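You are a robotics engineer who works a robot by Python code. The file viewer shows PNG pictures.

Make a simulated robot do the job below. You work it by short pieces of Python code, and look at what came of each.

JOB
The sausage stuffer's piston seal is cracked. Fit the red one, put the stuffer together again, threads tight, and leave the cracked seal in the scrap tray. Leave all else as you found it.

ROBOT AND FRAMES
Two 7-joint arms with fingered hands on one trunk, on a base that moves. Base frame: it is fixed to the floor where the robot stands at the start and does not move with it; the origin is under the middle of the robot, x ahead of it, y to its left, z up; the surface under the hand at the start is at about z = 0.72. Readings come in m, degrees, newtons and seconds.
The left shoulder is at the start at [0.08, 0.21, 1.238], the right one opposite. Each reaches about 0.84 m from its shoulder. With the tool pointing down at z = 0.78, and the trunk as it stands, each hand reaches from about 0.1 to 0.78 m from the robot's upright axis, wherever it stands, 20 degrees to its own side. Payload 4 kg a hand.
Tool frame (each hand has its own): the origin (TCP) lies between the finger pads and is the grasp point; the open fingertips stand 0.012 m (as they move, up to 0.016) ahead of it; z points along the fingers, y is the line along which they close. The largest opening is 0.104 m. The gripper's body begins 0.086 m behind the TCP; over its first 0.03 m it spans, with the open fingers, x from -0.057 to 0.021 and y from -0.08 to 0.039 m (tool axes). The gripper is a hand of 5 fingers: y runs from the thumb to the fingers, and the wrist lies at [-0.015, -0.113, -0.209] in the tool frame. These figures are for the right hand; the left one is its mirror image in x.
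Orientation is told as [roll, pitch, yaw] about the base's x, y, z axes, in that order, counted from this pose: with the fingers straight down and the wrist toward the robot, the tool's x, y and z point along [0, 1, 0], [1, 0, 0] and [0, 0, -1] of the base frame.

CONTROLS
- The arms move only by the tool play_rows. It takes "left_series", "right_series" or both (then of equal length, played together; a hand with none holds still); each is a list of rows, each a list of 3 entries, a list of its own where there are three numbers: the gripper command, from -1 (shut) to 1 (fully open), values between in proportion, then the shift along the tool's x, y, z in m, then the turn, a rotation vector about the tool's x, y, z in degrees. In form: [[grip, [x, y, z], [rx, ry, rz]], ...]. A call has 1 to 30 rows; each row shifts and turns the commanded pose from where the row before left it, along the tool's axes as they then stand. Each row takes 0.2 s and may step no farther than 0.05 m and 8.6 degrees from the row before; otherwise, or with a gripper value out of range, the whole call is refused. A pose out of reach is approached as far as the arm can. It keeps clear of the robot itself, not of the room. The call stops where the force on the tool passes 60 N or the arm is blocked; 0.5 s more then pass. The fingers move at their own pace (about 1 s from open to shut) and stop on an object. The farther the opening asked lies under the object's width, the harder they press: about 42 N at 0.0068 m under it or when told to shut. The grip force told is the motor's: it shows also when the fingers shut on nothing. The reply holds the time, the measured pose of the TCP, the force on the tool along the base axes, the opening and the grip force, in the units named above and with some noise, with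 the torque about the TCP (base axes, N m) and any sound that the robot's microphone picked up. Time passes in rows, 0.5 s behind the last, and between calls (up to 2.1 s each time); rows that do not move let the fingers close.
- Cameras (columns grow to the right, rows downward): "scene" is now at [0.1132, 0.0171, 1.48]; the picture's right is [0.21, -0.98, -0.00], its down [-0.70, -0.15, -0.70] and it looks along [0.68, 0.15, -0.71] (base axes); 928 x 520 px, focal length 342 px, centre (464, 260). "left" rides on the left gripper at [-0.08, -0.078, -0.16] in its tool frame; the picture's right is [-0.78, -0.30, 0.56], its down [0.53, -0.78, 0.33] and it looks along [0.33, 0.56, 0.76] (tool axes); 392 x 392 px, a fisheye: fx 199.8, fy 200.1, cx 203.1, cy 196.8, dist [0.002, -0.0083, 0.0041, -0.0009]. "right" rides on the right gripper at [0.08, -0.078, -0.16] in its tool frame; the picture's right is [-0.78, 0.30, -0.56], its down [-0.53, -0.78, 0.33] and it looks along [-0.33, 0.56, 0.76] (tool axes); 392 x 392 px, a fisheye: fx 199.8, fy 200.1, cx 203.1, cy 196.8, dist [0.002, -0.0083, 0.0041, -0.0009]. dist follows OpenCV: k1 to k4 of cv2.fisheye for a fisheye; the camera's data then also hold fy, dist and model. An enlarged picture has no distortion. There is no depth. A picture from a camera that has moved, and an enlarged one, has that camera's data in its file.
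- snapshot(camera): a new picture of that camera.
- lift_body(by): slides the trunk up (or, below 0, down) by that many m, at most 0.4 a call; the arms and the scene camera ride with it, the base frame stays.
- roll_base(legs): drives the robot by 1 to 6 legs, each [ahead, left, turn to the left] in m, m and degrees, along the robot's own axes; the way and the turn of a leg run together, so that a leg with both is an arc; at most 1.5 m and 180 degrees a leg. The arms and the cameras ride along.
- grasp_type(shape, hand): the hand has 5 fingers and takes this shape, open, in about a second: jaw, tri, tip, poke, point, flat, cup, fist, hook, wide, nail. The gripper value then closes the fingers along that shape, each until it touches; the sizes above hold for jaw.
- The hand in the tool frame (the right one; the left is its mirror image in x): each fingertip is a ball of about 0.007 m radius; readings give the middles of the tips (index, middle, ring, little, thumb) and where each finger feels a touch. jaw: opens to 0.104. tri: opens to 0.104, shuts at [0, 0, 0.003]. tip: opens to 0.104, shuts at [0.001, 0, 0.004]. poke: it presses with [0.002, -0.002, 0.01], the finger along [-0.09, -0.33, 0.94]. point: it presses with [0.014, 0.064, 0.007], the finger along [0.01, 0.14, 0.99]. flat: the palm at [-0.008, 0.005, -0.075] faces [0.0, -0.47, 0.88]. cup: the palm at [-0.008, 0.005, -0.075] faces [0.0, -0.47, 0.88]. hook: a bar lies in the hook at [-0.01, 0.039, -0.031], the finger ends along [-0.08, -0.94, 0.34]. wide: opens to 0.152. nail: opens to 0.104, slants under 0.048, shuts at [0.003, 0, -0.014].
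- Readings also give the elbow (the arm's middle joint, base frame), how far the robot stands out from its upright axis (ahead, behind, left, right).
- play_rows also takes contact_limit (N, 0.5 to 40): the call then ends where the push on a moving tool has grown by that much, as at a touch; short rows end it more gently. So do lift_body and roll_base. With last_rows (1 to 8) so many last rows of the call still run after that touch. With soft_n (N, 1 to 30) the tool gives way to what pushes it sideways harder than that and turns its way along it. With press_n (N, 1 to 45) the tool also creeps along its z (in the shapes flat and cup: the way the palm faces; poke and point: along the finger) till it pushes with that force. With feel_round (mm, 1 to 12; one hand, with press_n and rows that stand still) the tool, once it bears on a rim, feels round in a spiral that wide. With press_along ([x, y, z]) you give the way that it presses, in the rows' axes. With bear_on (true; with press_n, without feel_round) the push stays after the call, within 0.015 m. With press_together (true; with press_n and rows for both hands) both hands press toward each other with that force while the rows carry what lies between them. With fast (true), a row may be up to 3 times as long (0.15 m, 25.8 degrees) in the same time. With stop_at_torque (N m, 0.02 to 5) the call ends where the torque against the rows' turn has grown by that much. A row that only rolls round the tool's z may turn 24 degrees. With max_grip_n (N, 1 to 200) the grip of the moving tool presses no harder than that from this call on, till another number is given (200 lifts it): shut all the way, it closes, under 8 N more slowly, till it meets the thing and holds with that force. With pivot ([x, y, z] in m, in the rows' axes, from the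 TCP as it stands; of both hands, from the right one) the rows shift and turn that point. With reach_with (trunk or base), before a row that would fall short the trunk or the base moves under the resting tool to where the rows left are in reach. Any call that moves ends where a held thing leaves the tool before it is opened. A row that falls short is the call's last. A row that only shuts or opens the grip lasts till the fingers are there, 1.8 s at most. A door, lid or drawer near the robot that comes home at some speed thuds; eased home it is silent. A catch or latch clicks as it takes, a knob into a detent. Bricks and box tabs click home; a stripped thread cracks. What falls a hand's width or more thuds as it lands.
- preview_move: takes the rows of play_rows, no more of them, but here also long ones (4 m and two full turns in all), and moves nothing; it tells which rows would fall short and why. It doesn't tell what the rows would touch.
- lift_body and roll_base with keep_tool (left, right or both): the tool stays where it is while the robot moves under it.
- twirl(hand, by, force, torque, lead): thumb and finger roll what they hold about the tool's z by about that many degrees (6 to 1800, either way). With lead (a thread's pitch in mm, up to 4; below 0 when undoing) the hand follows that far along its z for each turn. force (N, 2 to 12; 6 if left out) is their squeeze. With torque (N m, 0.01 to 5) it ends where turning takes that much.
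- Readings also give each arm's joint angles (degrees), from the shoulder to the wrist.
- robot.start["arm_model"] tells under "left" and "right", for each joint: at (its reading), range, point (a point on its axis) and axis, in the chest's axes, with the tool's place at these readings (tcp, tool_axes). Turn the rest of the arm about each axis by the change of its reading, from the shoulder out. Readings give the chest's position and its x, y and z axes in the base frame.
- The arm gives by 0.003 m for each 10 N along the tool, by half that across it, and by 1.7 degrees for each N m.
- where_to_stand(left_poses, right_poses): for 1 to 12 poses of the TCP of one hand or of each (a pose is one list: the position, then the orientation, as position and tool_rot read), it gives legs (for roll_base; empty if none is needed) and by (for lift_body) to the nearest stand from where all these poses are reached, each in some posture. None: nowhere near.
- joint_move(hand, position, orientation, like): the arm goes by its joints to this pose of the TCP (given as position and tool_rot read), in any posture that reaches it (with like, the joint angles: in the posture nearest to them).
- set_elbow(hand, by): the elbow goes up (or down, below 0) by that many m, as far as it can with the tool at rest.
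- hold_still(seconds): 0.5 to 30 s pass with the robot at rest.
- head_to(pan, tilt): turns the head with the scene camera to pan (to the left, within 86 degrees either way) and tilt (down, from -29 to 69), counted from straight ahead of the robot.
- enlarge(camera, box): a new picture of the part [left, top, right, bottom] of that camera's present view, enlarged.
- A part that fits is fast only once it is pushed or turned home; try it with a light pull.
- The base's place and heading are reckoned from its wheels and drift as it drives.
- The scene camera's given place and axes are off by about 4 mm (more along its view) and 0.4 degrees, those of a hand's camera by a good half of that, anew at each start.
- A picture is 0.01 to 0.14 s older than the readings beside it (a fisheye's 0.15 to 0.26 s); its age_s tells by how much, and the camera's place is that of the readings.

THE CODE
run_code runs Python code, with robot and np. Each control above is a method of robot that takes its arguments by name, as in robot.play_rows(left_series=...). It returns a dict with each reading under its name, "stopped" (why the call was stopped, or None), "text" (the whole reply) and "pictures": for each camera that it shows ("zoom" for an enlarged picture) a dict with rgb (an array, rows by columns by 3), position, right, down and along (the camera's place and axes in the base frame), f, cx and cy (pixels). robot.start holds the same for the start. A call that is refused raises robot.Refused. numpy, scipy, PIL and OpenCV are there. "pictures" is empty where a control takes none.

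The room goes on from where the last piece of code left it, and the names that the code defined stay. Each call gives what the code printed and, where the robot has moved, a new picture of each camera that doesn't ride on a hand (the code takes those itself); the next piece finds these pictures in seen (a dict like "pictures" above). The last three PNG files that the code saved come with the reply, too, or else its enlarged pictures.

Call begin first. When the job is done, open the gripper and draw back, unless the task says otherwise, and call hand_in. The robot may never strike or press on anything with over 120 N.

Request:
begin()

```text
The code runs in /workdir/runs/start0.
time_s: 0.0
left_position: [0.4429, 0.1615, 1.0242]
left_tool_rot: [0.0, 0.1, -0.1]
left_wrist_force: [-1.4, -0.3, 0.2]
left_moment: [0.0, -0.02, -0.02]
left_finger_gap: 0.1037
left_gripper_force: 0.1
left_shape: jaw
left_fingertips: [[-0.0057, 0.0578, 0.0033], [0.0106, 0.059, 0.0034], [0.0277, 0.0597, 0.0003], [0.0425, 0.0574, -0.0189], [0.0, -0.0596, 0.0016]]
left_joint angles: [-4.0, 27.5, -4.2, 123.1, -3.4, -113.8, 5.9]
left_elbow: [0.2012, 0.2028, 0.9642]
right_position: [0.4569, -0.1867, 1.0006]
right_tool_rot: [0.0, 0.1, 0.0]
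right_wrist_force: [-0.4, 0.5, -0.3]
right_moment: [0.02, 0.03, 0.0]
right_finger_gap: 0.1036
right_gripper_force: 0.1
right_shape: jaw
right_fingertips: [[0.0056, 0.0579, 0.0025], [-0.0117, 0.0594, 0.0047], [-0.0282, 0.0596, 0.0005], [-0.043, 0.0572, -0.019], [0.0, -0.0593, 0.001]]
right_joint angles: [2.7, 23.8, -5.3, 120.7, 0.4, -107.4, 3.2]
right_elbow: [0.1802, -0.217, 0.9511]
trunk travel left (down, up): [-0.613, 0.227]
robot x, y, heading: [0.0009, 0.0027, 0.3]
stands out: [0.532, 0.27, 0.279, 0.278]
chest position: [0.0029, -0.0007, 1.2379]
chest axes: [[1.0, 0.0, -0.0022], [0.0, 1.0, 0.0001], [0.0022, -0.0001, 1.0]]
head pan, tilt: [12.1, 45.5]
at 0 s; pictures: scene
```

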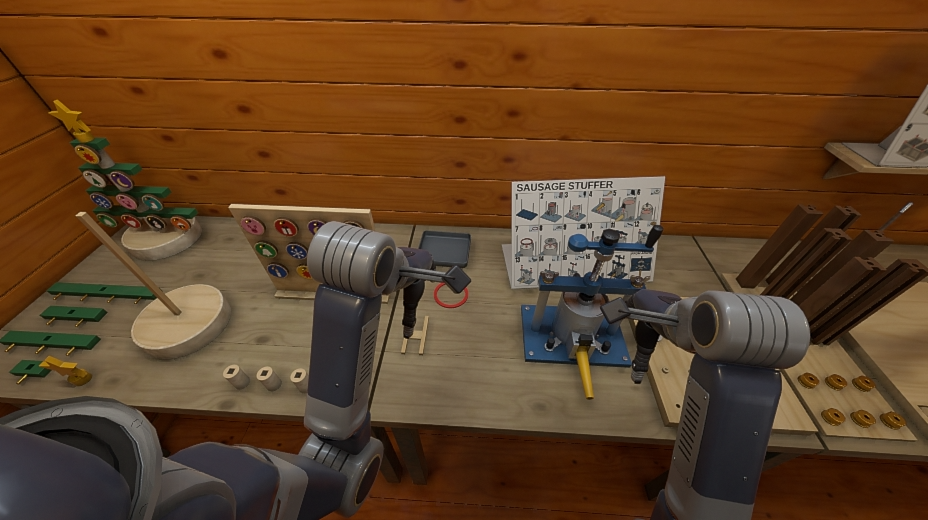

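```python
from PIL import Image
def save(p,name):
    Image.fromarray(p['rgb']).save(name)
r=robot.enlarge(camera='scene',box=[500,165,680,300]); save(r['pictures']['zoom'],'a.png'); print(r['text'])
r=robot.enlarge(camera='scene',box=[490,220,690,410]); save(r['pictures']['zoom'],'b.png')
r=robot.enlarge(camera='scene',box=[370,220,510,370]); save(r['pictures']['zoom'],'c.png')
print(r['pictures']['zoom']['rgb'].shape)
print({k:v for k,v in r['pictures']['zoom'].items() if k!='rgb'})
print(robot.start['arm_model'])
print(robot.start.keys())
```

```text
3.85 times; it has an f, cx and cy of its own
(520, 928, 3)
{'position': array([0.1132, 0.0171, 1.48  ]), 'right': array([ 2.104e-01, -9.776e-01, -5.000e-04]), 'down': array([-0.6982, -0.1499, -0.7   ]), 'along': array([ 0.6842,  0.1477, -0.7142]), 'f': 1187.3, 'cx': 547.2, 'cy': 138.7, 'age_s': 0.078}
{'left': {'at': [-3.97, 27.54, -4.16, 123.14, -3.35, -113.84, 5.92], 'range': [[-107.0, 107.0], [-66.0, 124.0], [-147.0, 147.0], [2.0, 147.0], [-164.0, 164.0], [-115.0, 115.0], [-172.0, 172.0]], 'point': [[0.0771, 0.2101, 0.0703], [0.0773, 0.2101, 0.0003], [0.119, 0.2072, -0.0795], [0.1987, 0.2031, -0.2747], [0.2275, 0.1961, -0.1812], [0.3255, 0.1768, -0.0034], [0.3679, 0.1768, -0.0591]], 'axis': [[-0.0022, 0.0001, 1.0], [-0.0692, -0.9976, -0.0001], [-0.4632, 0.0321, 0.8856], [-0.1331, -0.9905, -0.0338], [-0.4805, 0.0943, -0.8719], [-0.0822, -0.9947, -0.0623], [-0.6045, 0.0, 0.7966]], 'slides': [False, False, False, False, False, False, False], 'tcp': [0.4397, 0.1618, -0.2122], 'tool_axes': [[0.0, 1.0, -0.0001], [1.0, 0.0, 0.0033], [0.0033, -0.0001, -1.0]]}, 'right': {'at': [2.65, 23.84, -5.3, 120.73, 0.41, -107.45, 3.15], 'range': [[-107.0, 107.0], [-66.0, 124.0], [-147.0, 147.0], [2.0, 147.0], [-164.0, 164.0], [-115.0, 115.0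], [-172.0, 172.0]], 'point': [[0.0771, -0.2099, 0.0703], [0.0773, -0.2099, 0.0003], [0.1138, -0.2116, -0.082], [0.1807, -0.2166, -0.2819], [0.2199, -0.2117, -0.1922], [0.3377, -0.201, -0.026], [0.38, -0.201, -0.0817]], 'axis': [[0.0022, -0.0001, -1.0], [-0.0463, -0.9989, 0.0], [0.4058, -0.0188, -0.9138], [0.0382, -0.9986, 0.0375], [0.5776, 0.0526, 0.8146], [0.0439, -0.9985, 0.0333], [0.6045, 0.0, -0.7966]], 'slides': [False, False, False, False, False, False, False], 'tcp': [0.4519, -0.186, -0.2348], 'tool_axes': [[-0.0001, 1.0, -0.0001], [1.0, 0.0001, 0.0033], [0.0033, -0.0001, -1.0]]}}
dict_keys(['stopped', 'text', 'time_s', 'left_position', 'left_tool_rot', 'left_wrist_force', 'left_moment', 'left_finger_gap', 'left_gripper_force', 'left_shape', 'left_fingertips', 'left_joint angles', 'left_elbow', 'right_position', 'right_tool_rot', 'right_wrist_force', 'right_moment', 'right_finger_gap', 'right_gripper_force', 'right_shape', 'right_fingertips', 'right_joint angles', 'right_elbow', 'trunk travel left (down, up)', 'robot x, y, heading', 'stands out', 'chest position', 'chest axes', 'head pan, tilt', 'pictures', 'arm_model'])
at 0 s; pictures: a.png, b.png, c.png
```

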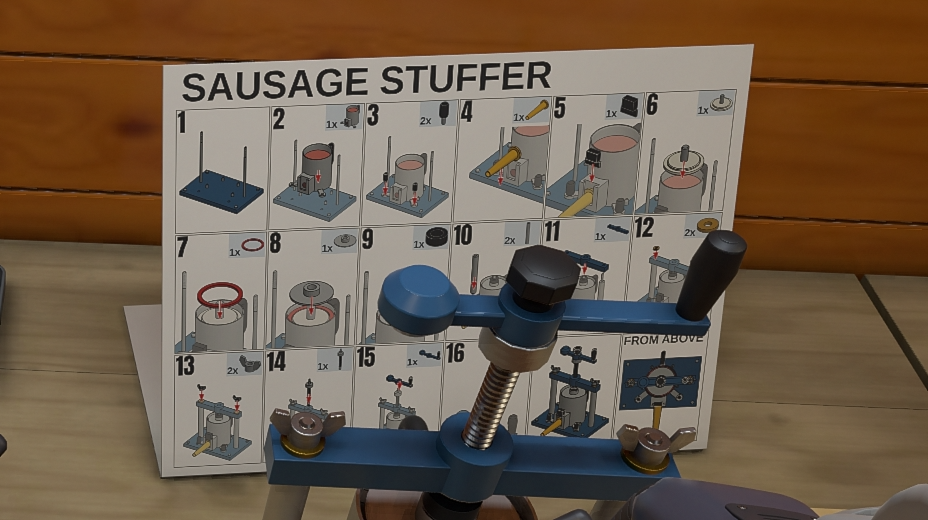

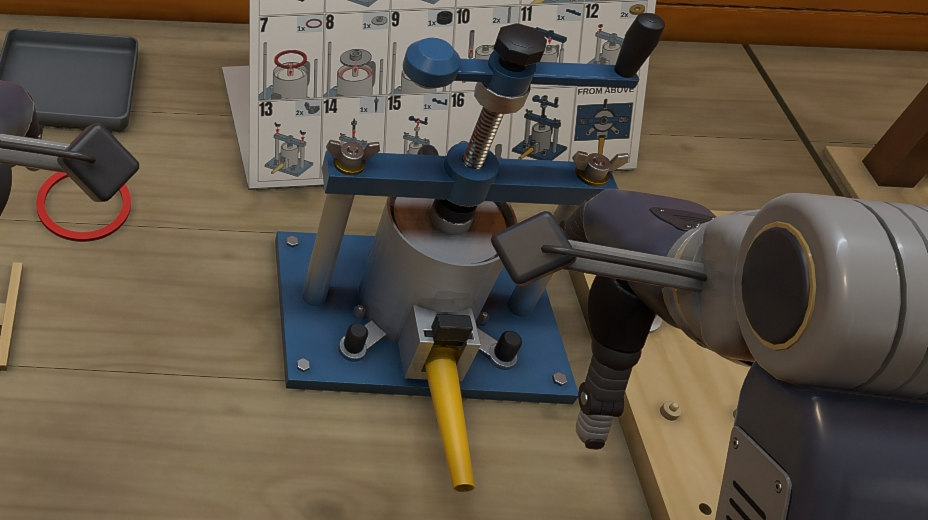

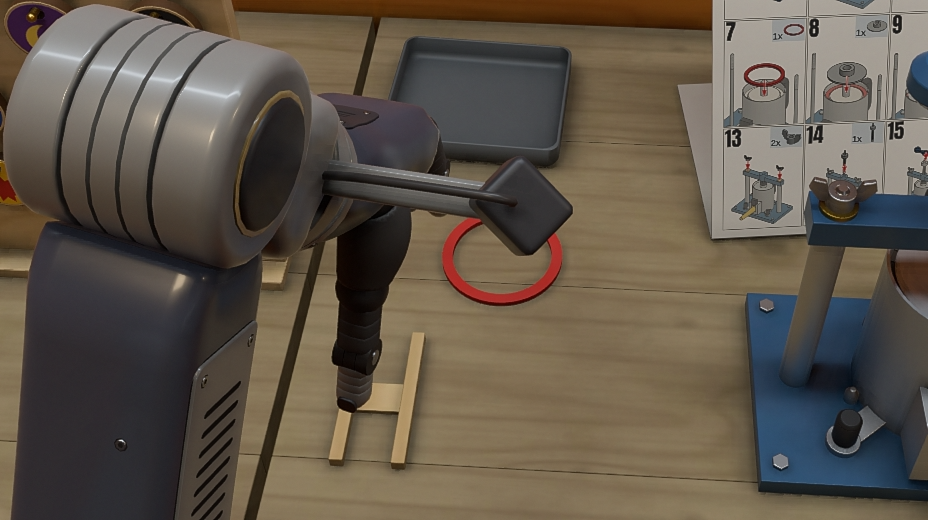

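```python
r=robot.enlarge(camera='scene',box=[510,185,600,240]); save(r['pictures']['zoom'],'a.png'); print(r['text'])
r=robot.enlarge(camera='scene',box=[580,180,670,235]); save(r['pictures']['zoom'],'b.png')
a=robot.snapshot(camera='left')['pictures']['left'];b=robot.snapshot(camera='right')['pictures']['right']
Image.fromarray(np.hstack([a['rgb'],b['rgb']])).resize((1568,784),Image.LANCZOS).save('c.png')
print({k:v for k,v in a.items() if k!='rgb'})
```

```text
9.45 times; it has an f, cx and cy of its own
{'position': array([0.3669, 0.0794, 1.1838]), 'right': array([-0.296 , -0.7767, -0.556 ]), 'down': array([-0.7775,  0.534 , -0.3321]), 'along': array([ 0.5549,  0.334 , -0.762 ]), 'f': 199.8, 'cx': 203.1, 'cy': 196.8, 'fy': 200.1, 'dist': array([ 0.002 , -0.0083,  0.0041, -0.0009]), 'model': 'fisheye', 'age_s': 0.207}
at 0 s; pictures: a.png, b.png, c.png
```

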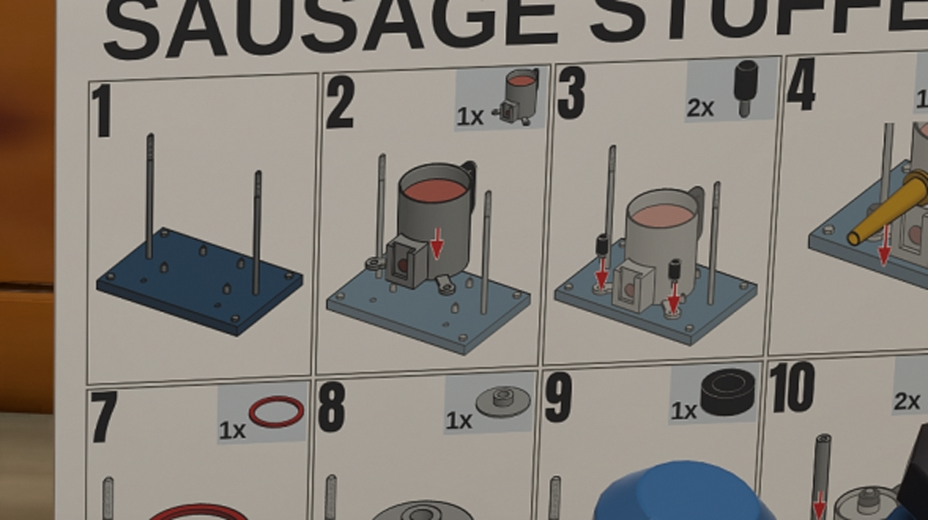

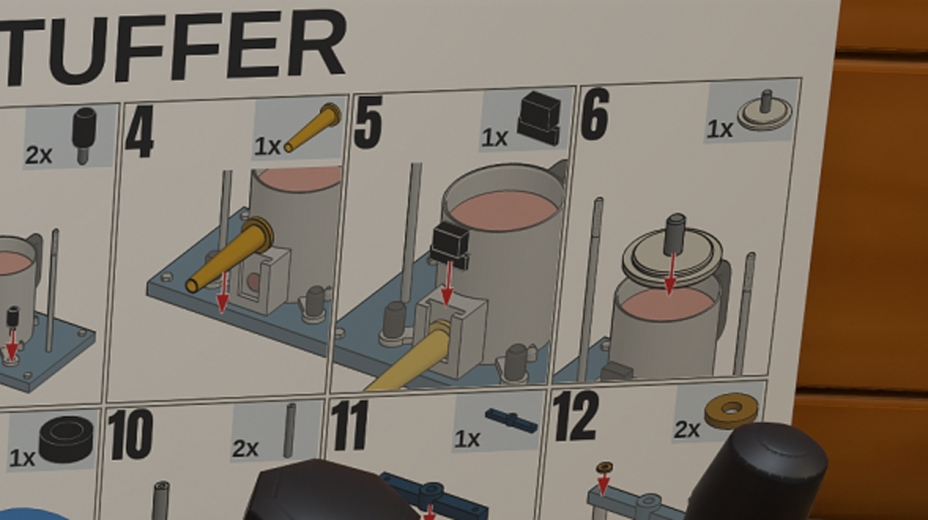

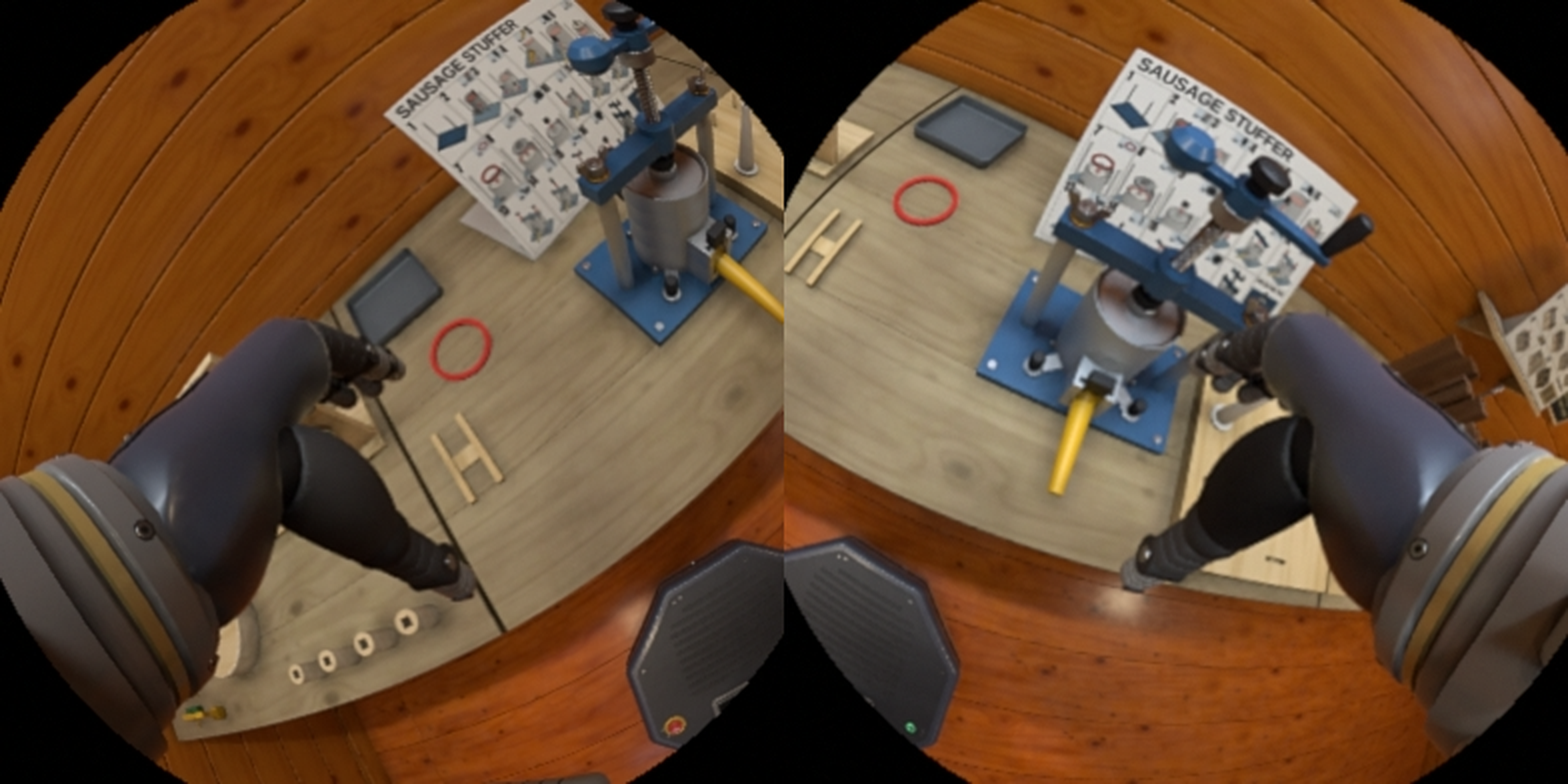

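```python
r=robot.enlarge(camera='left',box=[225,30,335,130]); save(r['pictures']['zoom'],'a.png'); print(r['text'],r['pictures']['zoom']['rgb'].shape)
r=robot.enlarge(camera='right',box=[125,55,255,165]); save(r['pictures']['zoom'],'b.png')
r=robot.enlarge(camera='scene',box=[505,220,665,295]); save(r['pictures']['zoom'],'c.png')
```

```text
1.82 times; it has an f, cx and cy of its own (392, 392, 3)
at 0 s; pictures: a.png, b.png, c.png
```

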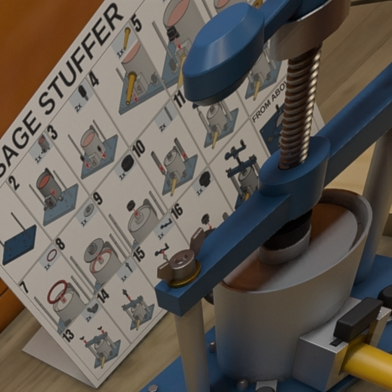

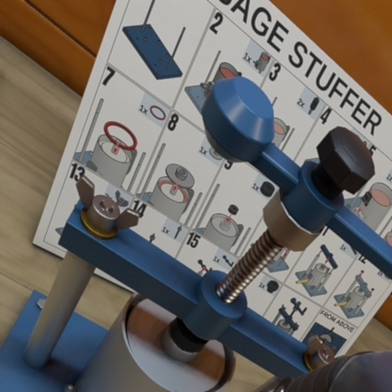

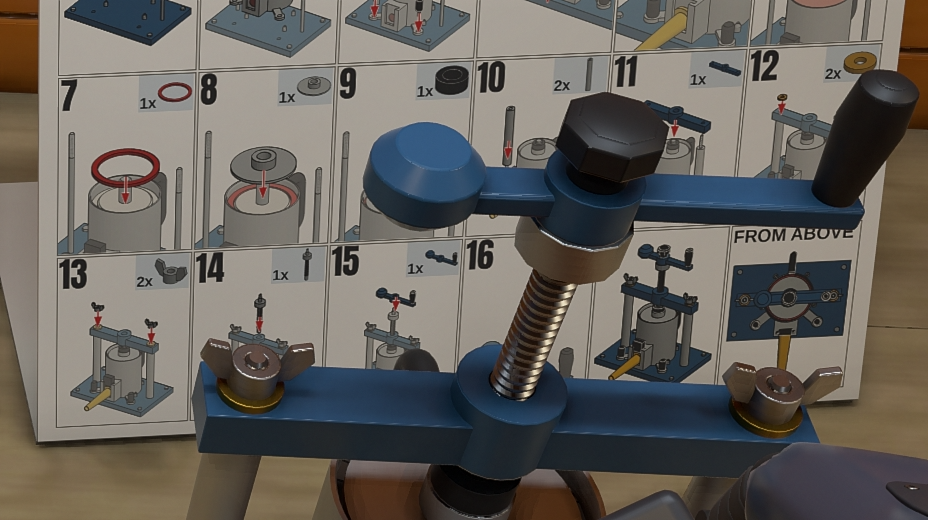

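```python
import cv2, json
from scipy.spatial.transform import Rotation as Rot
from PIL import ImageDraw
np.set_printoptions(precision=4,suppress=True)
R0=np.array([[0,1,0],[1,0,0],[0,0,-1.]]).T
def rpy2R(rpy): return Rot.from_euler('xyz',rpy,degrees=True).as_matrix()@R0
def R2rpy(R): return Rot.from_matrix(R@R0.T).as_euler('xyz',degrees=True)
def ray(p,u,v):
    if p.get('model')=='fisheye':
        K=np.array([[p['f'],0,p['cx']],[0,p['fy'],p['cy']],[0,0,1.]])
        x=(u-p['cx'])/p['f']; y=(v-p['cy'])/p['fy']; td=np.hypot(x,y); th=td; k=p['dist']
        for i in range(20):
            th=td/(1+k[0]*th**2+k[1]*th**4+k[2]*th**6+k[3]*th**8)
        d=np.array([x/td*np.sin(th),y/td*np.sin(th),np.cos(th)])
    else:
        d=np.array([(u-p['cx'])/p['f'],(v-p['cy'])/p['f'],1.])
    w=d[0]*np.array(p['right'])+d[1]*np.array(p['down'])+d[2]*np.array(p['along'])
    return np.array(p['position']),w/np.linalg.norm(w)
def proj(p,X):
    X=np.array(X,float)-np.array(p['position'])
    x,y,z=X@np.array(p['right']),X@np.array(p['down']),X@np.array(p['along'])
    if p.get('model')=='fisheye':
        r=np.hypot(x,y); th=np.arctan2(r,z); k=p['dist']; td=th*(1+k[0]*th**2+k[1]*th**4+k[2]*th**6+k[3]*th**8)
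        return np.array([p['cx']+p['f']*td*x/r,p['cy']+p['fy']*td*y/r]).T
    return np.array([p['cx']+p['f']*x/z,p['cy']+p['f']*y/z]).T
def onz(p,u,v,z):
    o,d=ray(p,u,v); return o+d*(z-o[2])/d[2]
def tri(*obs):
    A=np.zeros((3,3));b=np.zeros(3);rs=[]
    for p,u,v in obs:
        o,d=ray(p,u,v);M=np.eye(3)-np.outer(d,d);A+=M;b+=M@o;rs.append((o,M))
    X=np.linalg.solve(A,b)
    return X,np.array([np.linalg.norm(M@(X-o)) for o,M in rs])
S0=robot.start['pictures']['scene']
for n,(u,v) in dict(bl=(521,306),fl=(526,362),fr=(631,367),ring=(451,293),tray=(444,249),H=(415,335),tableedge=(500,428),tb=(450,226),board=(650,372),sheetL=(513,288),sheetR=(655,283)).items():
    print(n,onz(S0,u,v,0.72))
L0=a;Rr0=b
print(tri((S0,610,237),(L0,621/4,14/4),(Rr0,(1270-784)/4,172/4)))
print(tri((S0,548,275),(L0,595/4,165/4),(Rr0,(1087-784)/4,207/4)))
print(tri((S0,451,293),(L0,461/4,349/4),(Rr0,(925-784)/4,200/4)))
print(tri((S0,637,281),(L0,700/4,82/4),(Rr0,(1258-784)/4,313/4)))
```

```text
bl [ 0.7013 -0.0159  0.72  ]
fl [ 0.5368 -0.0438  0.72  ]
fr [ 0.5764 -0.289   0.72  ]
ring [0.7053 0.1827 0.72  ]
tray [0.8761 0.2474 0.72  ]
H [0.5523 0.2403 0.72  ]
tableedge [ 0.3747 -0.0034  0.72  ]
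tb [0.9913 0.2559 0.72  ]
board [ 0.5725 -0.3311  0.72  ]
sheetL [0.7606 0.0128 0.72  ]
sheetR [ 0.8664 -0.3896  0.72  ]
(array([ 0.4707, -0.0294,  1.1605]), array([0.0722, 0.1002, 0.0578]))
(array([0.4535, 0.007 , 1.131 ]), array([0.0373, 0.0859, 0.0546]))
(array([0.4485, 0.0797, 1.1057]), array([0.0416, 0.0667, 0.0708]))
(array([ 0.4085, -0.0455,  1.1686]), array([0.077 , 0.1199, 0.0552]))
at 0 s; pictures: none, as the robot has not moved
```

```python
print(tri((S0,610,237),(L0,621/2,14/2),(Rr0,(1270-784)/2,172/2)))
print(tri((S0,548,275),(L0,595/2,165/2),(Rr0,(1087-784)/2,207/2)))
print(tri((S0,451,293),(L0,461/2,349/2),(Rr0,(925-784)/2,200/2)))
print(tri((S0,637,281),(L0,700/2,82/2),(Rr0,(1258-784)/2,313/2)))
print(tri((S0,444,249),(L0,395/2,297/2),(Rr0,(971-784)/2,130/2)))
print(tri((S0,415,335),(L0,467/2,458/2),(Rr0,(822-784)/2,247/2)))
print(tri((S0,531,354),(L0,659/2,326/2),(Rr0,(991-784)/2,365/2)))
```

```text
(array([ 0.6346, -0.1449,  1.0599]), array([0.0036, 0.0023, 0.0029]))
(array([ 0.6215, -0.0563,  0.9489]), array([0.0049, 0.0015, 0.0034]))
(array([0.7031, 0.177 , 0.7312]), array([0.0065, 0.0049, 0.0025]))
(array([ 0.6396, -0.229 ,  0.9541]), array([0.0056, 0.0022, 0.0035]))
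(array([0.8565, 0.2324, 0.7484]), array([0.0098, 0.0073, 0.003 ]))
(array([0.5589, 0.2383, 0.7213]), array([0.0068, 0.0059, 0.004 ]))
(array([ 0.5555, -0.054 ,  0.7455]), array([0.0087, 0.0057, 0.0043]))
at 0 s; pictures: none, as the robot has not moved
```

```python
ST=dict(robot.start)
GR={'left':1.0,'right':1.0}
def upd(r):
    for k,v in r.items():
        if k not in('pictures',): ST[k]=v
    return r
def pose(h): return np.array(ST[h+'_position'],float),rpy2R(ST[h+'_tool_rot'])
def brief(h,r=None):
    r=r or ST
    print(h,'t',r['time_s'],'p',r[h+'_position'],'rot',r[h+'_tool_rot'],'F',r[h+'_wrist_force'],'M',r[h+'_moment'],'gap',r[h+'_finger_gap'],'gf',r[h+'_gripper_force'],'stop:',r.get('stopped'))
def extra(r):
    for l in r['text'].split('\n'):
        k=l.split(':')[0]
        if any(k.endswith(s) for s in ['_position','_tool_rot','_wrist_force','_moment','_finger_gap','_gripper_force','_shape','_fingertips','_joint angles','_elbow','time_s','heading','stands out','chest position','chest axes','pan, tilt','(down, up)']): continue
        if l.strip(): print('   >',l)
def mkrows(p0,Ra,p1,Rb,g,step=0.03,ang=7.5,nmin=1):
    rv=Rot.from_matrix(Ra.T@Rb).as_rotvec(degrees=True)
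    n=int(max(nmin,np.ceil(np.linalg.norm(p1-p0)/step),np.ceil(np.linalg.norm(rv)/ang)))
    rows=[];R=Ra.copy();dR=Rot.from_rotvec(rv/n,degrees=True).as_matrix()
    for i in range(n):
        rows.append([float(g),(R.T@((p1-p0)/n)).tolist(),(rv/n).tolist()]);R=R@dR
    return rows
def play(h,rows,**kw):
    r=None
    for i in range(0,len(rows),30):
        r=upd(robot.play_rows(**{h+'_series':rows[i:i+30]},**kw))
        GR[h]=rows[min(i+29,len(rows)-1)][0]
        if r['stopped']: break
    return r
def goto(h,p=None,R=None,g=None,step=0.03,ang=7.5,q=False,**kw):
    p0,Ra=pose(h)
    p=p0 if p is None else np.array(p,float)
    R=Ra if R is None else (rpy2R(R) if np.shape(R)==(3,) else np.array(R))
    g=GR[h] if g is None else g
    r=play(h,mkrows(p0,Ra,p,R,g,step,ang),**kw)
    if not q or r['stopped']: brief(h,r); extra(r)
    return r
def rel(h,d,**kw):
    p0,Ra=pose(h)
    return goto(h,p0+np.array(d),Ra,**kw)
def prev(h,p,R,frm=None):
    p0,Ra=pose(h) if frm is None else frm
    R=rpy2R(R) if np.shape(R)==(3,) else np.array(R)
    rows=mkrows(p0,Ra,np.array(p,float),R,1,0.1,20)
    return robot.preview_move(**{h+'_series':rows})
def snap(c): return robot.snapshot(camera=c)['pictures'][c]
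def zoomat(c,X,half,base=None):
    base=base or snap(c)
    u,v=proj(base,X)
    H,W=base['rgb'].shape[:2]
    hw=half*(W/H); 
    u=min(max(u,hw),W-hw); v=min(max(v,half),H-half)
    return robot.enlarge(camera=c,box=[int(round(u-hw)),int(round(v-half)),int(round(u+hw)),int(round(v+half))])['pictures']['zoom']
def sheet(ps,name,s=2,cols=None):
    ims=[np.array(Image.fromarray(p['rgb']).resize((int(p['rgb'].shape[1]*s),int(p['rgb'].shape[0]*s)),Image.LANCZOS)) for p in ps]
    cols=cols or len(ims)
    while len(ims)%cols: ims.append(np.zeros_like(ims[0]))
    Image.fromarray(np.vstack([np.hstack(ims[i:i+cols]) for i in range(0,len(ims),cols)])).save(name)
r=goto('right',[0.42,-0.36,1.05],[0,0,0])
print(r['text'])
r=goto('left',[0.58,0.12,0.92],[0,0,0])
l=snap('left')
z1=zoomat('left',[0.63,-0.145,0.9],45,l); z2=zoomat('left',[0.63,-0.145,1.0],45,l)
sheet([l,z1],'a.png');sheet([z2],'b.png')
```

```text
right t 2.5 p [0.4166, -0.3598, 1.0495] rot [0.0, 0.1, 0.0] F [0.3, -0.6, 0.7] M [0.01, 0.0, 0.01] gap 0.1036 gf 0.1 stop: None
   > right joints allow a turn about the tool's z of: [100.0, -150.0]
time_s: 2.5
left_position: [0.4428, 0.161, 1.0243]
left_tool_rot: [0.0, 0.1, -0.1]
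left_wrist_force: [-0.4, -0.9, -0.7]
left_moment: [0.01, -0.02, 0.02]
left_finger_gap: 0.1037
left_gripper_force: 0.0
left_shape: jaw
left_fingertips: [[-0.0057, 0.0578, 0.0033], [0.0106, 0.059, 0.0034], [0.0277, 0.0597, 0.0003], [0.0425, 0.0574, -0.0189], [0.0, -0.0596, 0.0016]]
left_joint angles: [-3.9, 27.6, -4.1, 123.1, -3.3, -113.9, 5.9]
left_elbow: [0.2012, 0.2028, 0.9642]
right_position: [0.4166, -0.3598, 1.0495]
right_tool_rot: [0.0, 0.1, 0.0]
right_wrist_force: [0.3, -0.6, 0.7]
right_moment: [0.01, 0.0, 0.01]
right_finger_gap: 0.1036
right_gripper_force: 0.1
right_shape: jaw
right_fingertips: [[0.0056, 0.0579, 0.0025], [-0.0117, 0.0594, 0.0047], [-0.0282, 0.0596, 0.0005], [-0.043, 0.0572, -0.019], [0.0, -0.0593, 0.001]]
right_joint angles: [51.7, 37.5, -17.8, 117.6, 34.3, -115.5, -8.7]
right_elbow: [0.1778, -0.3461, 0.9874]
right joints allow a turn about the tool's z of: [100.0, -150.0]
trunk travel left (down, up): [-0.613, 0.227]
robot x, y, heading: [0.0009, 0.0027, 0.3]
stands out: [0.52, 0.27, 0.278, 0.422]
chest position: [0.0023, -0.0013, 1.2371]
chest axes: [[1.0, 0.0, -0.0021], [0.0, 1.0, 0.0007], [0.0021, -0.0007, 1.0]]
head pan, tilt: [12.1, 45.5]
left t 4.3 p [0.5809, 0.1212, 0.9195] rot [0.0, 0.1, -0.1] F [0.1, -0.2, -0.6] M [0.01, -0.04, 0.0] gap 0.1037 gf 0.0 stop: None
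   > left joints allow a turn about the tool's z of: [130.0, -130.0]
at 4 s; pictures: scene, a.png, b.png
```

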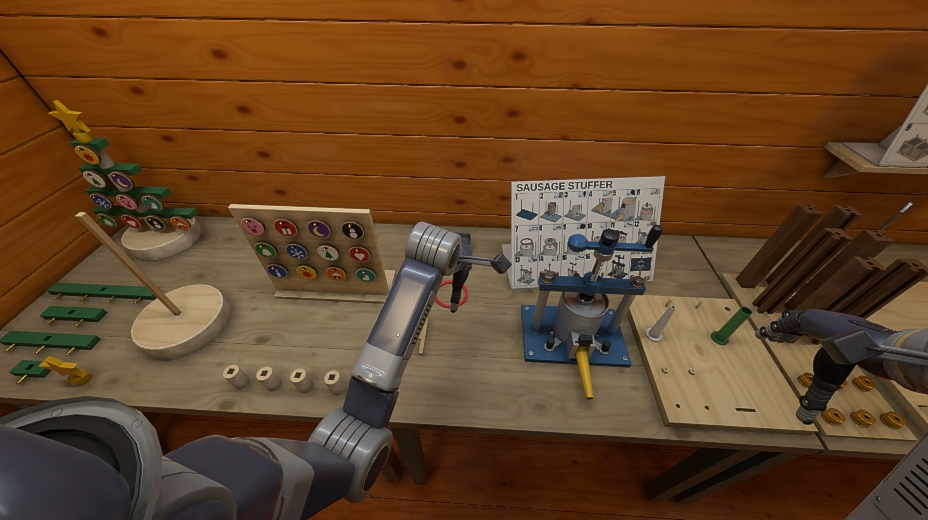

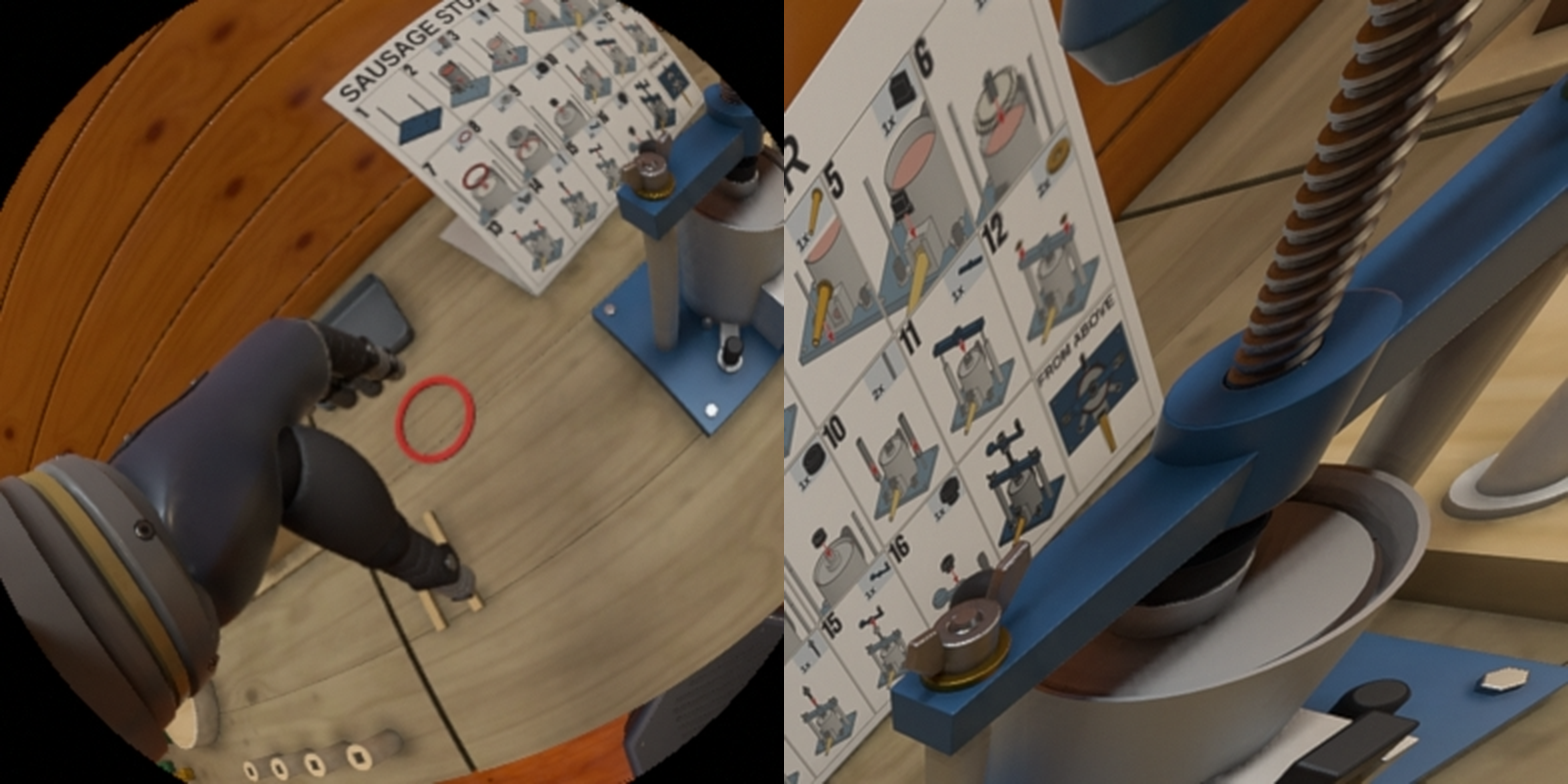

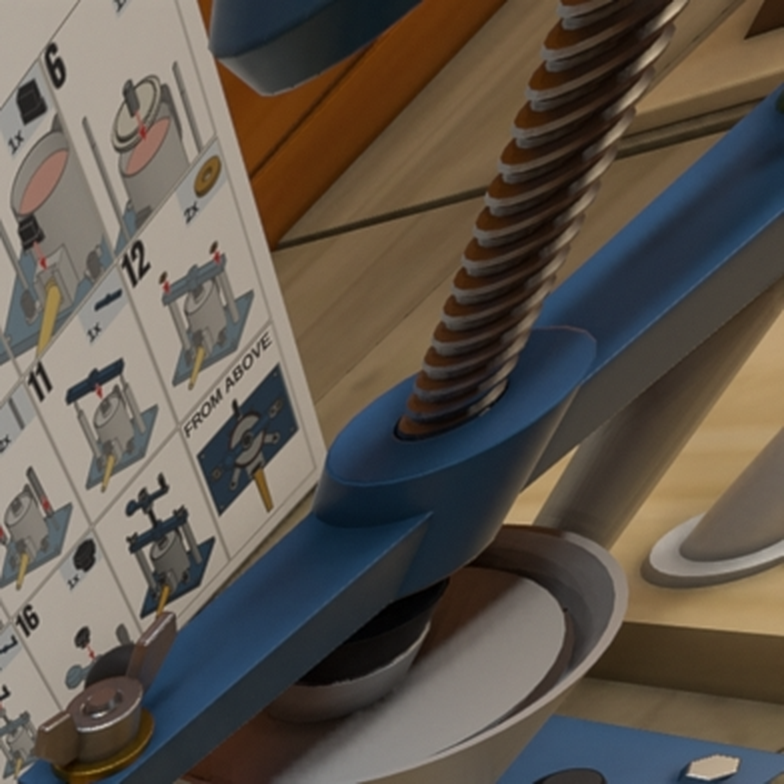

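```python
CAM={'left':dict(pos=np.array([-0.08,-0.078,-0.16]),right=np.array([-0.78,-0.30,0.56]),down=np.array([0.53,-0.78,0.33]),along=np.array([0.33,0.56,0.76])),
     'right':dict(pos=np.array([0.08,-0.078,-0.16]),right=np.array([-0.78,0.30,-0.56]),down=np.array([-0.53,-0.78,0.33]),along=np.array([-0.33,0.56,0.76]))}
r=upd(robot.head_to(pan=-15,tilt=45))
s=snap('scene')
save(zoomat('scene',[0.63,-0.145,0.86],100,s),'a.png')
save(zoomat('scene',[0.63,-0.145,0.93],43,s),'b.png')
z=zoomat('left',[0.79,-0.1,0.83],45)
r=goto('left',[0.60,0.09,0.98],[0,-20,-35])
l=snap('left')
z1=zoomat('left',[0.63,-0.145,0.9],45,l)
sheet([l,z1],'c.png')
```

```text
left t 8.0 p [0.5992, 0.0885, 0.9794] rot [0.2, -19.9, -34.5] F [0.2, 0.4, 0.2] M [0.0, 0.01, 0.02] gap 0.1037 gf 0.0 stop: None
   > left joints allow a turn about the tool's z of: [160.0, -210.0]
at 8 s; pictures: scene, a.png, b.png, c.png
```

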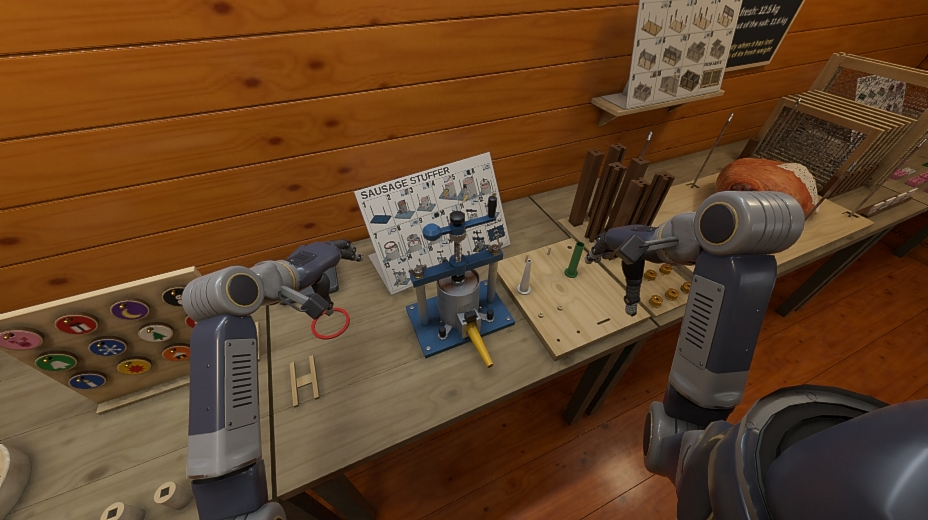

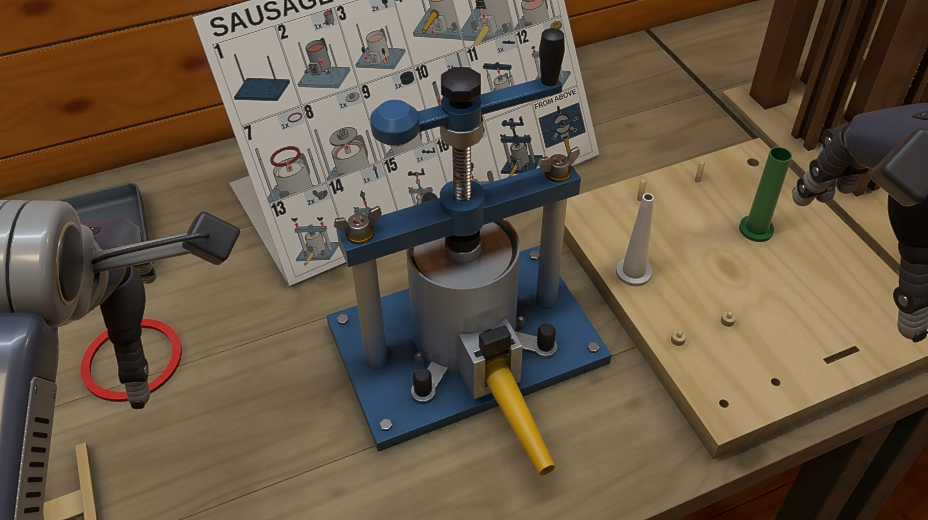

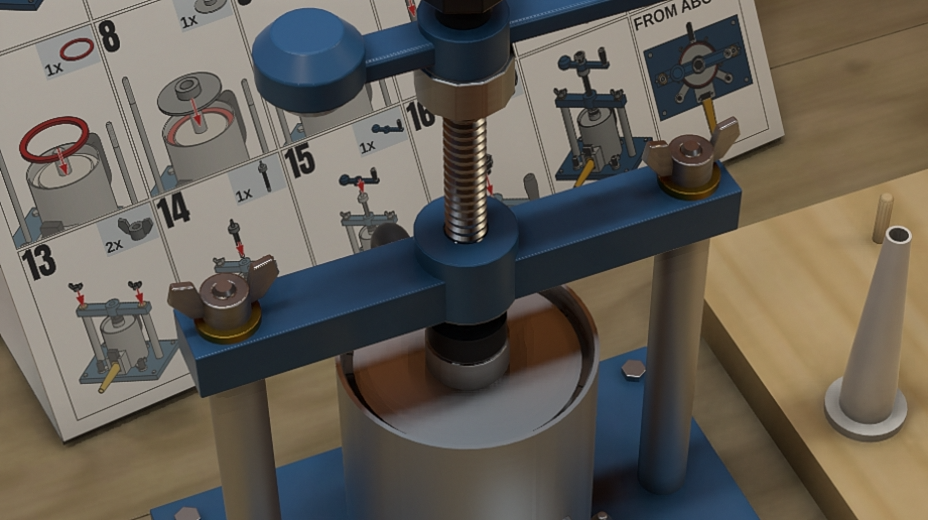

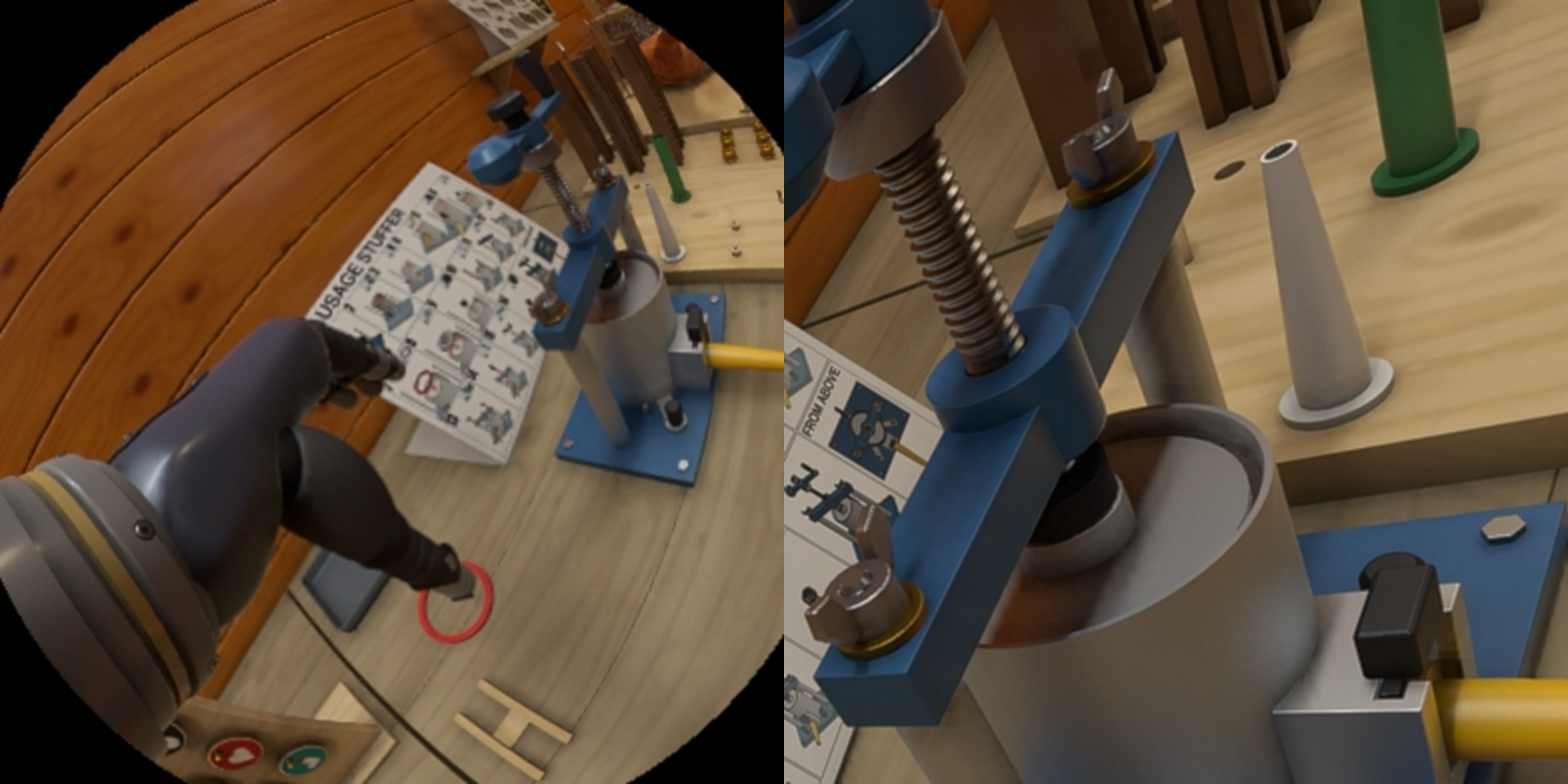

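```python
def zb(c,u,v,h):
    W,H=(928,520) if c=='scene' else (392,392)
    hw=h*W/H
    return robot.enlarge(camera=c,box=[int(max(0,u-hw)),int(max(0,v-h)),int(min(W,u+hw)),int(min(H,v+h))])['pictures']['zoom']
zs=[zb('left',225,180,22),zb('left',243,148,20),zb('left',255,190,22),zb('left',262,150,20)]
sheet(zs,'a.png',2,2)
save(zb('scene',565,295,60),'b.png')
save(zb('scene',320,350,55),'c.png')
```

```text
at 8 s; pictures: a.png, b.png, c.png
```

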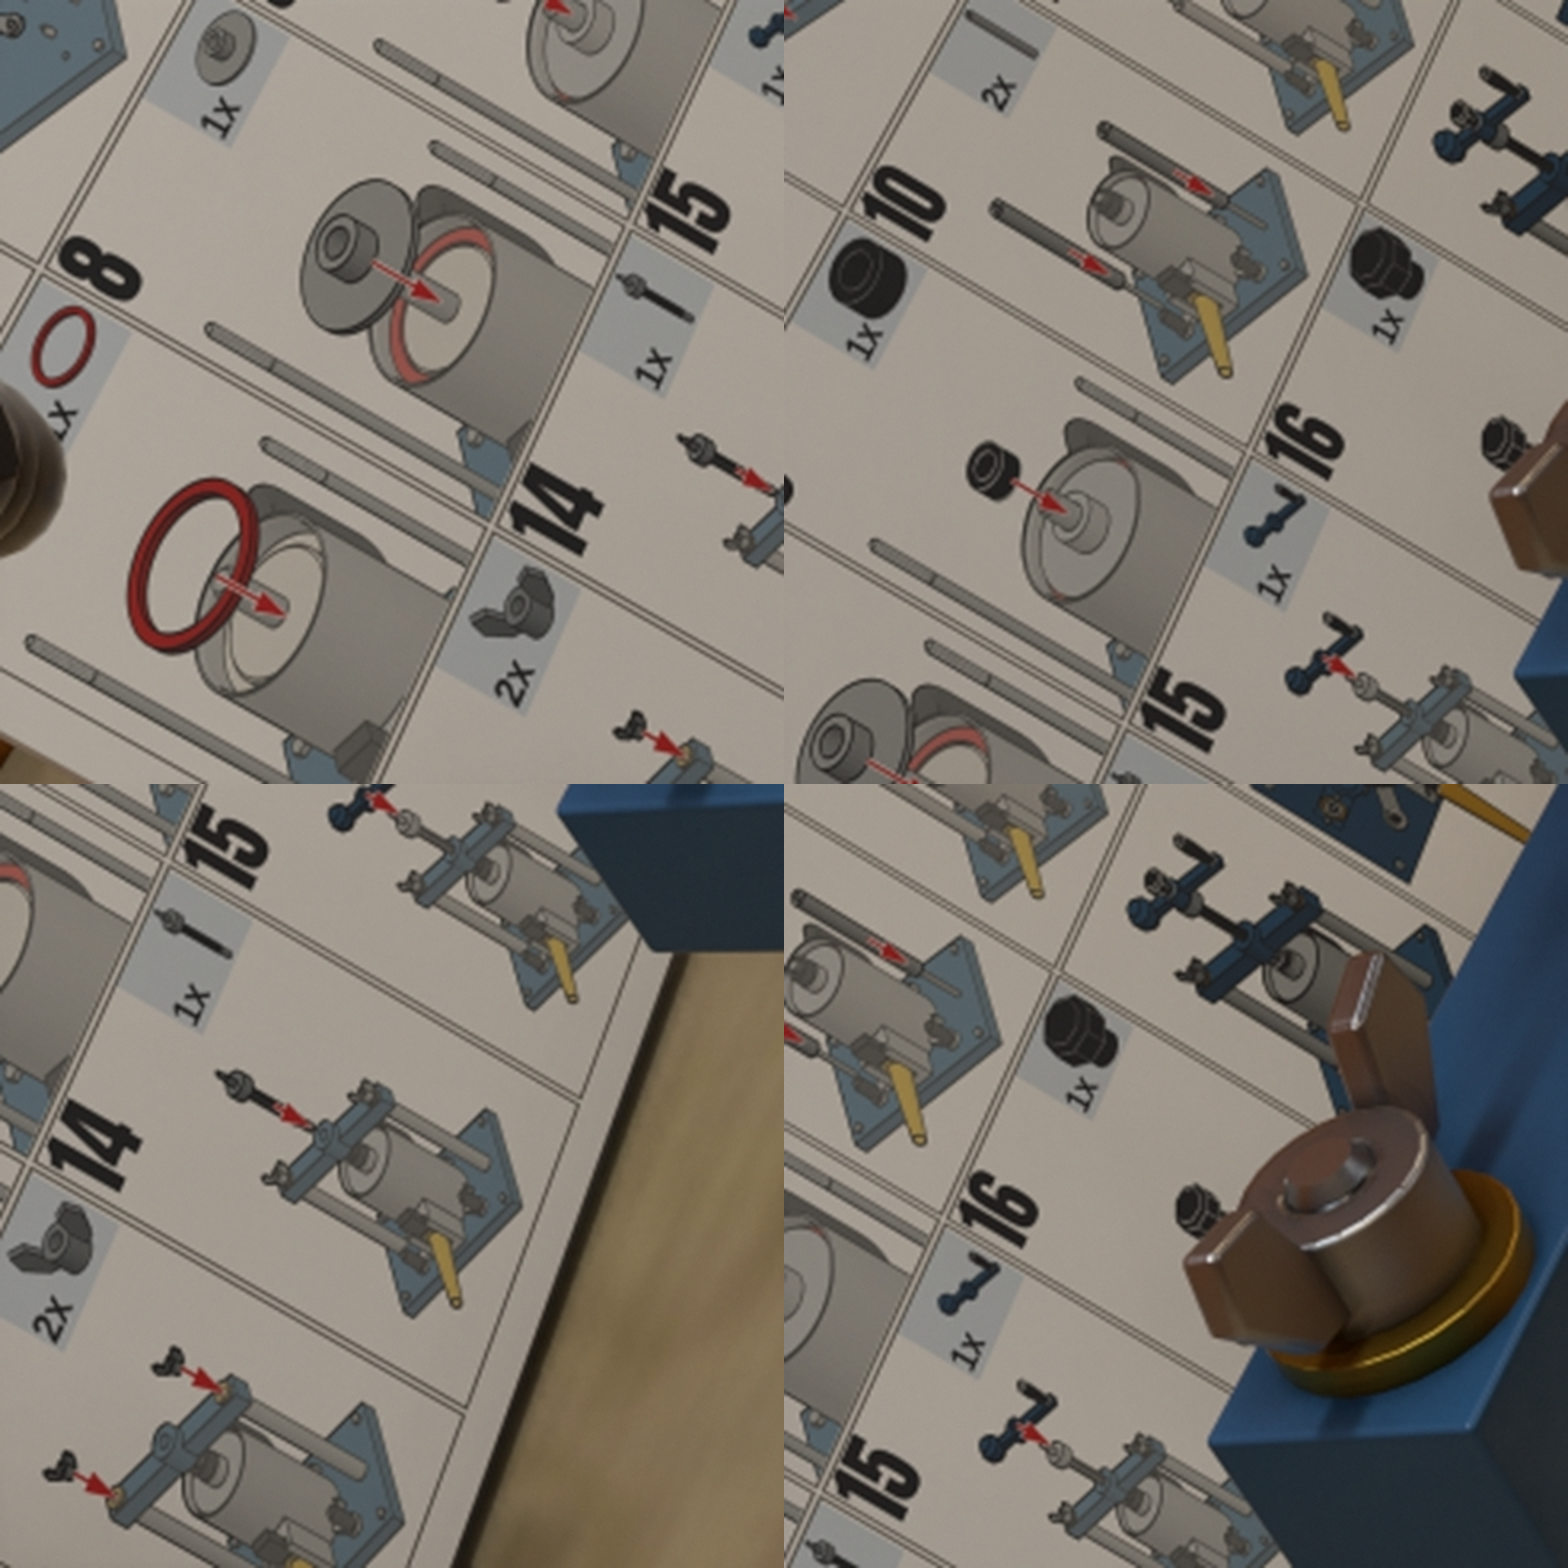

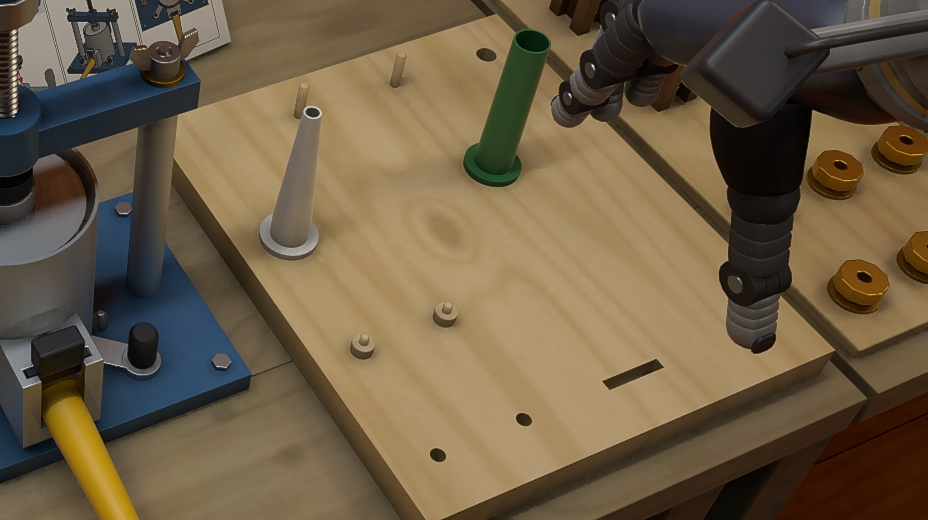

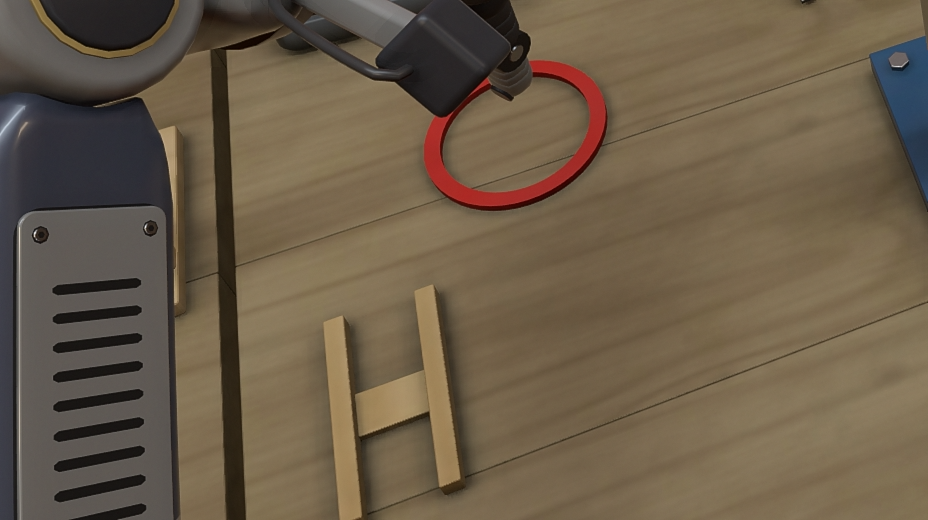

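```python
r=goto('left',[0.48,0.22,1.03],[0,0,0])
r=upd(robot.head_to(pan=0,tilt=69))
s=snap('scene'); print({k:v for k,v in s.items() if k!='rgb'})
print(robot.where_to_stand(left_poses=[[0.63,-0.145,0.9,0,0,-40],[0.62,-0.056,0.95,0,0,0],[0.85,0.235,0.75,0,0,0],[0.7,0.177,0.73,0,0,0]],right_poses=[[0.63,-0.145,0.9,0,0,0],[0.64,-0.229,0.95,0,0,0],[0.6,-0.4,0.76,0,0,0]]))
```

```text
left t 9.8 p [0.4829, 0.2224, 1.0289] rot [0.0, -0.4, -0.4] F [0.6, -0.3, 0.6] M [0.03, 0.02, 0.02] gap 0.1037 gf 0.1 stop: None
   > left joints allow a turn about the tool's z of: [200.0, -200.0]
{'position': array([ 0.0897, -0.0008,  1.4517]), 'right': array([-0.0012, -1.    , -0.0005]), 'down': array([-0.9319,  0.0013, -0.3628]), 'along': array([ 0.3628,  0.    , -0.9319]), 'f': 342.5, 'cx': 464.0, 'cy': 260.0, 'age_s': 0.073}
{'stopped': None, 'text': 'legs: [[0.225, -0.075, 0.0]]\nby: -0.1', 'legs': [[0.225, -0.075, 0.0]], 'by': -0.1, 'pictures': {}}
at 11 s; pictures: scene
```

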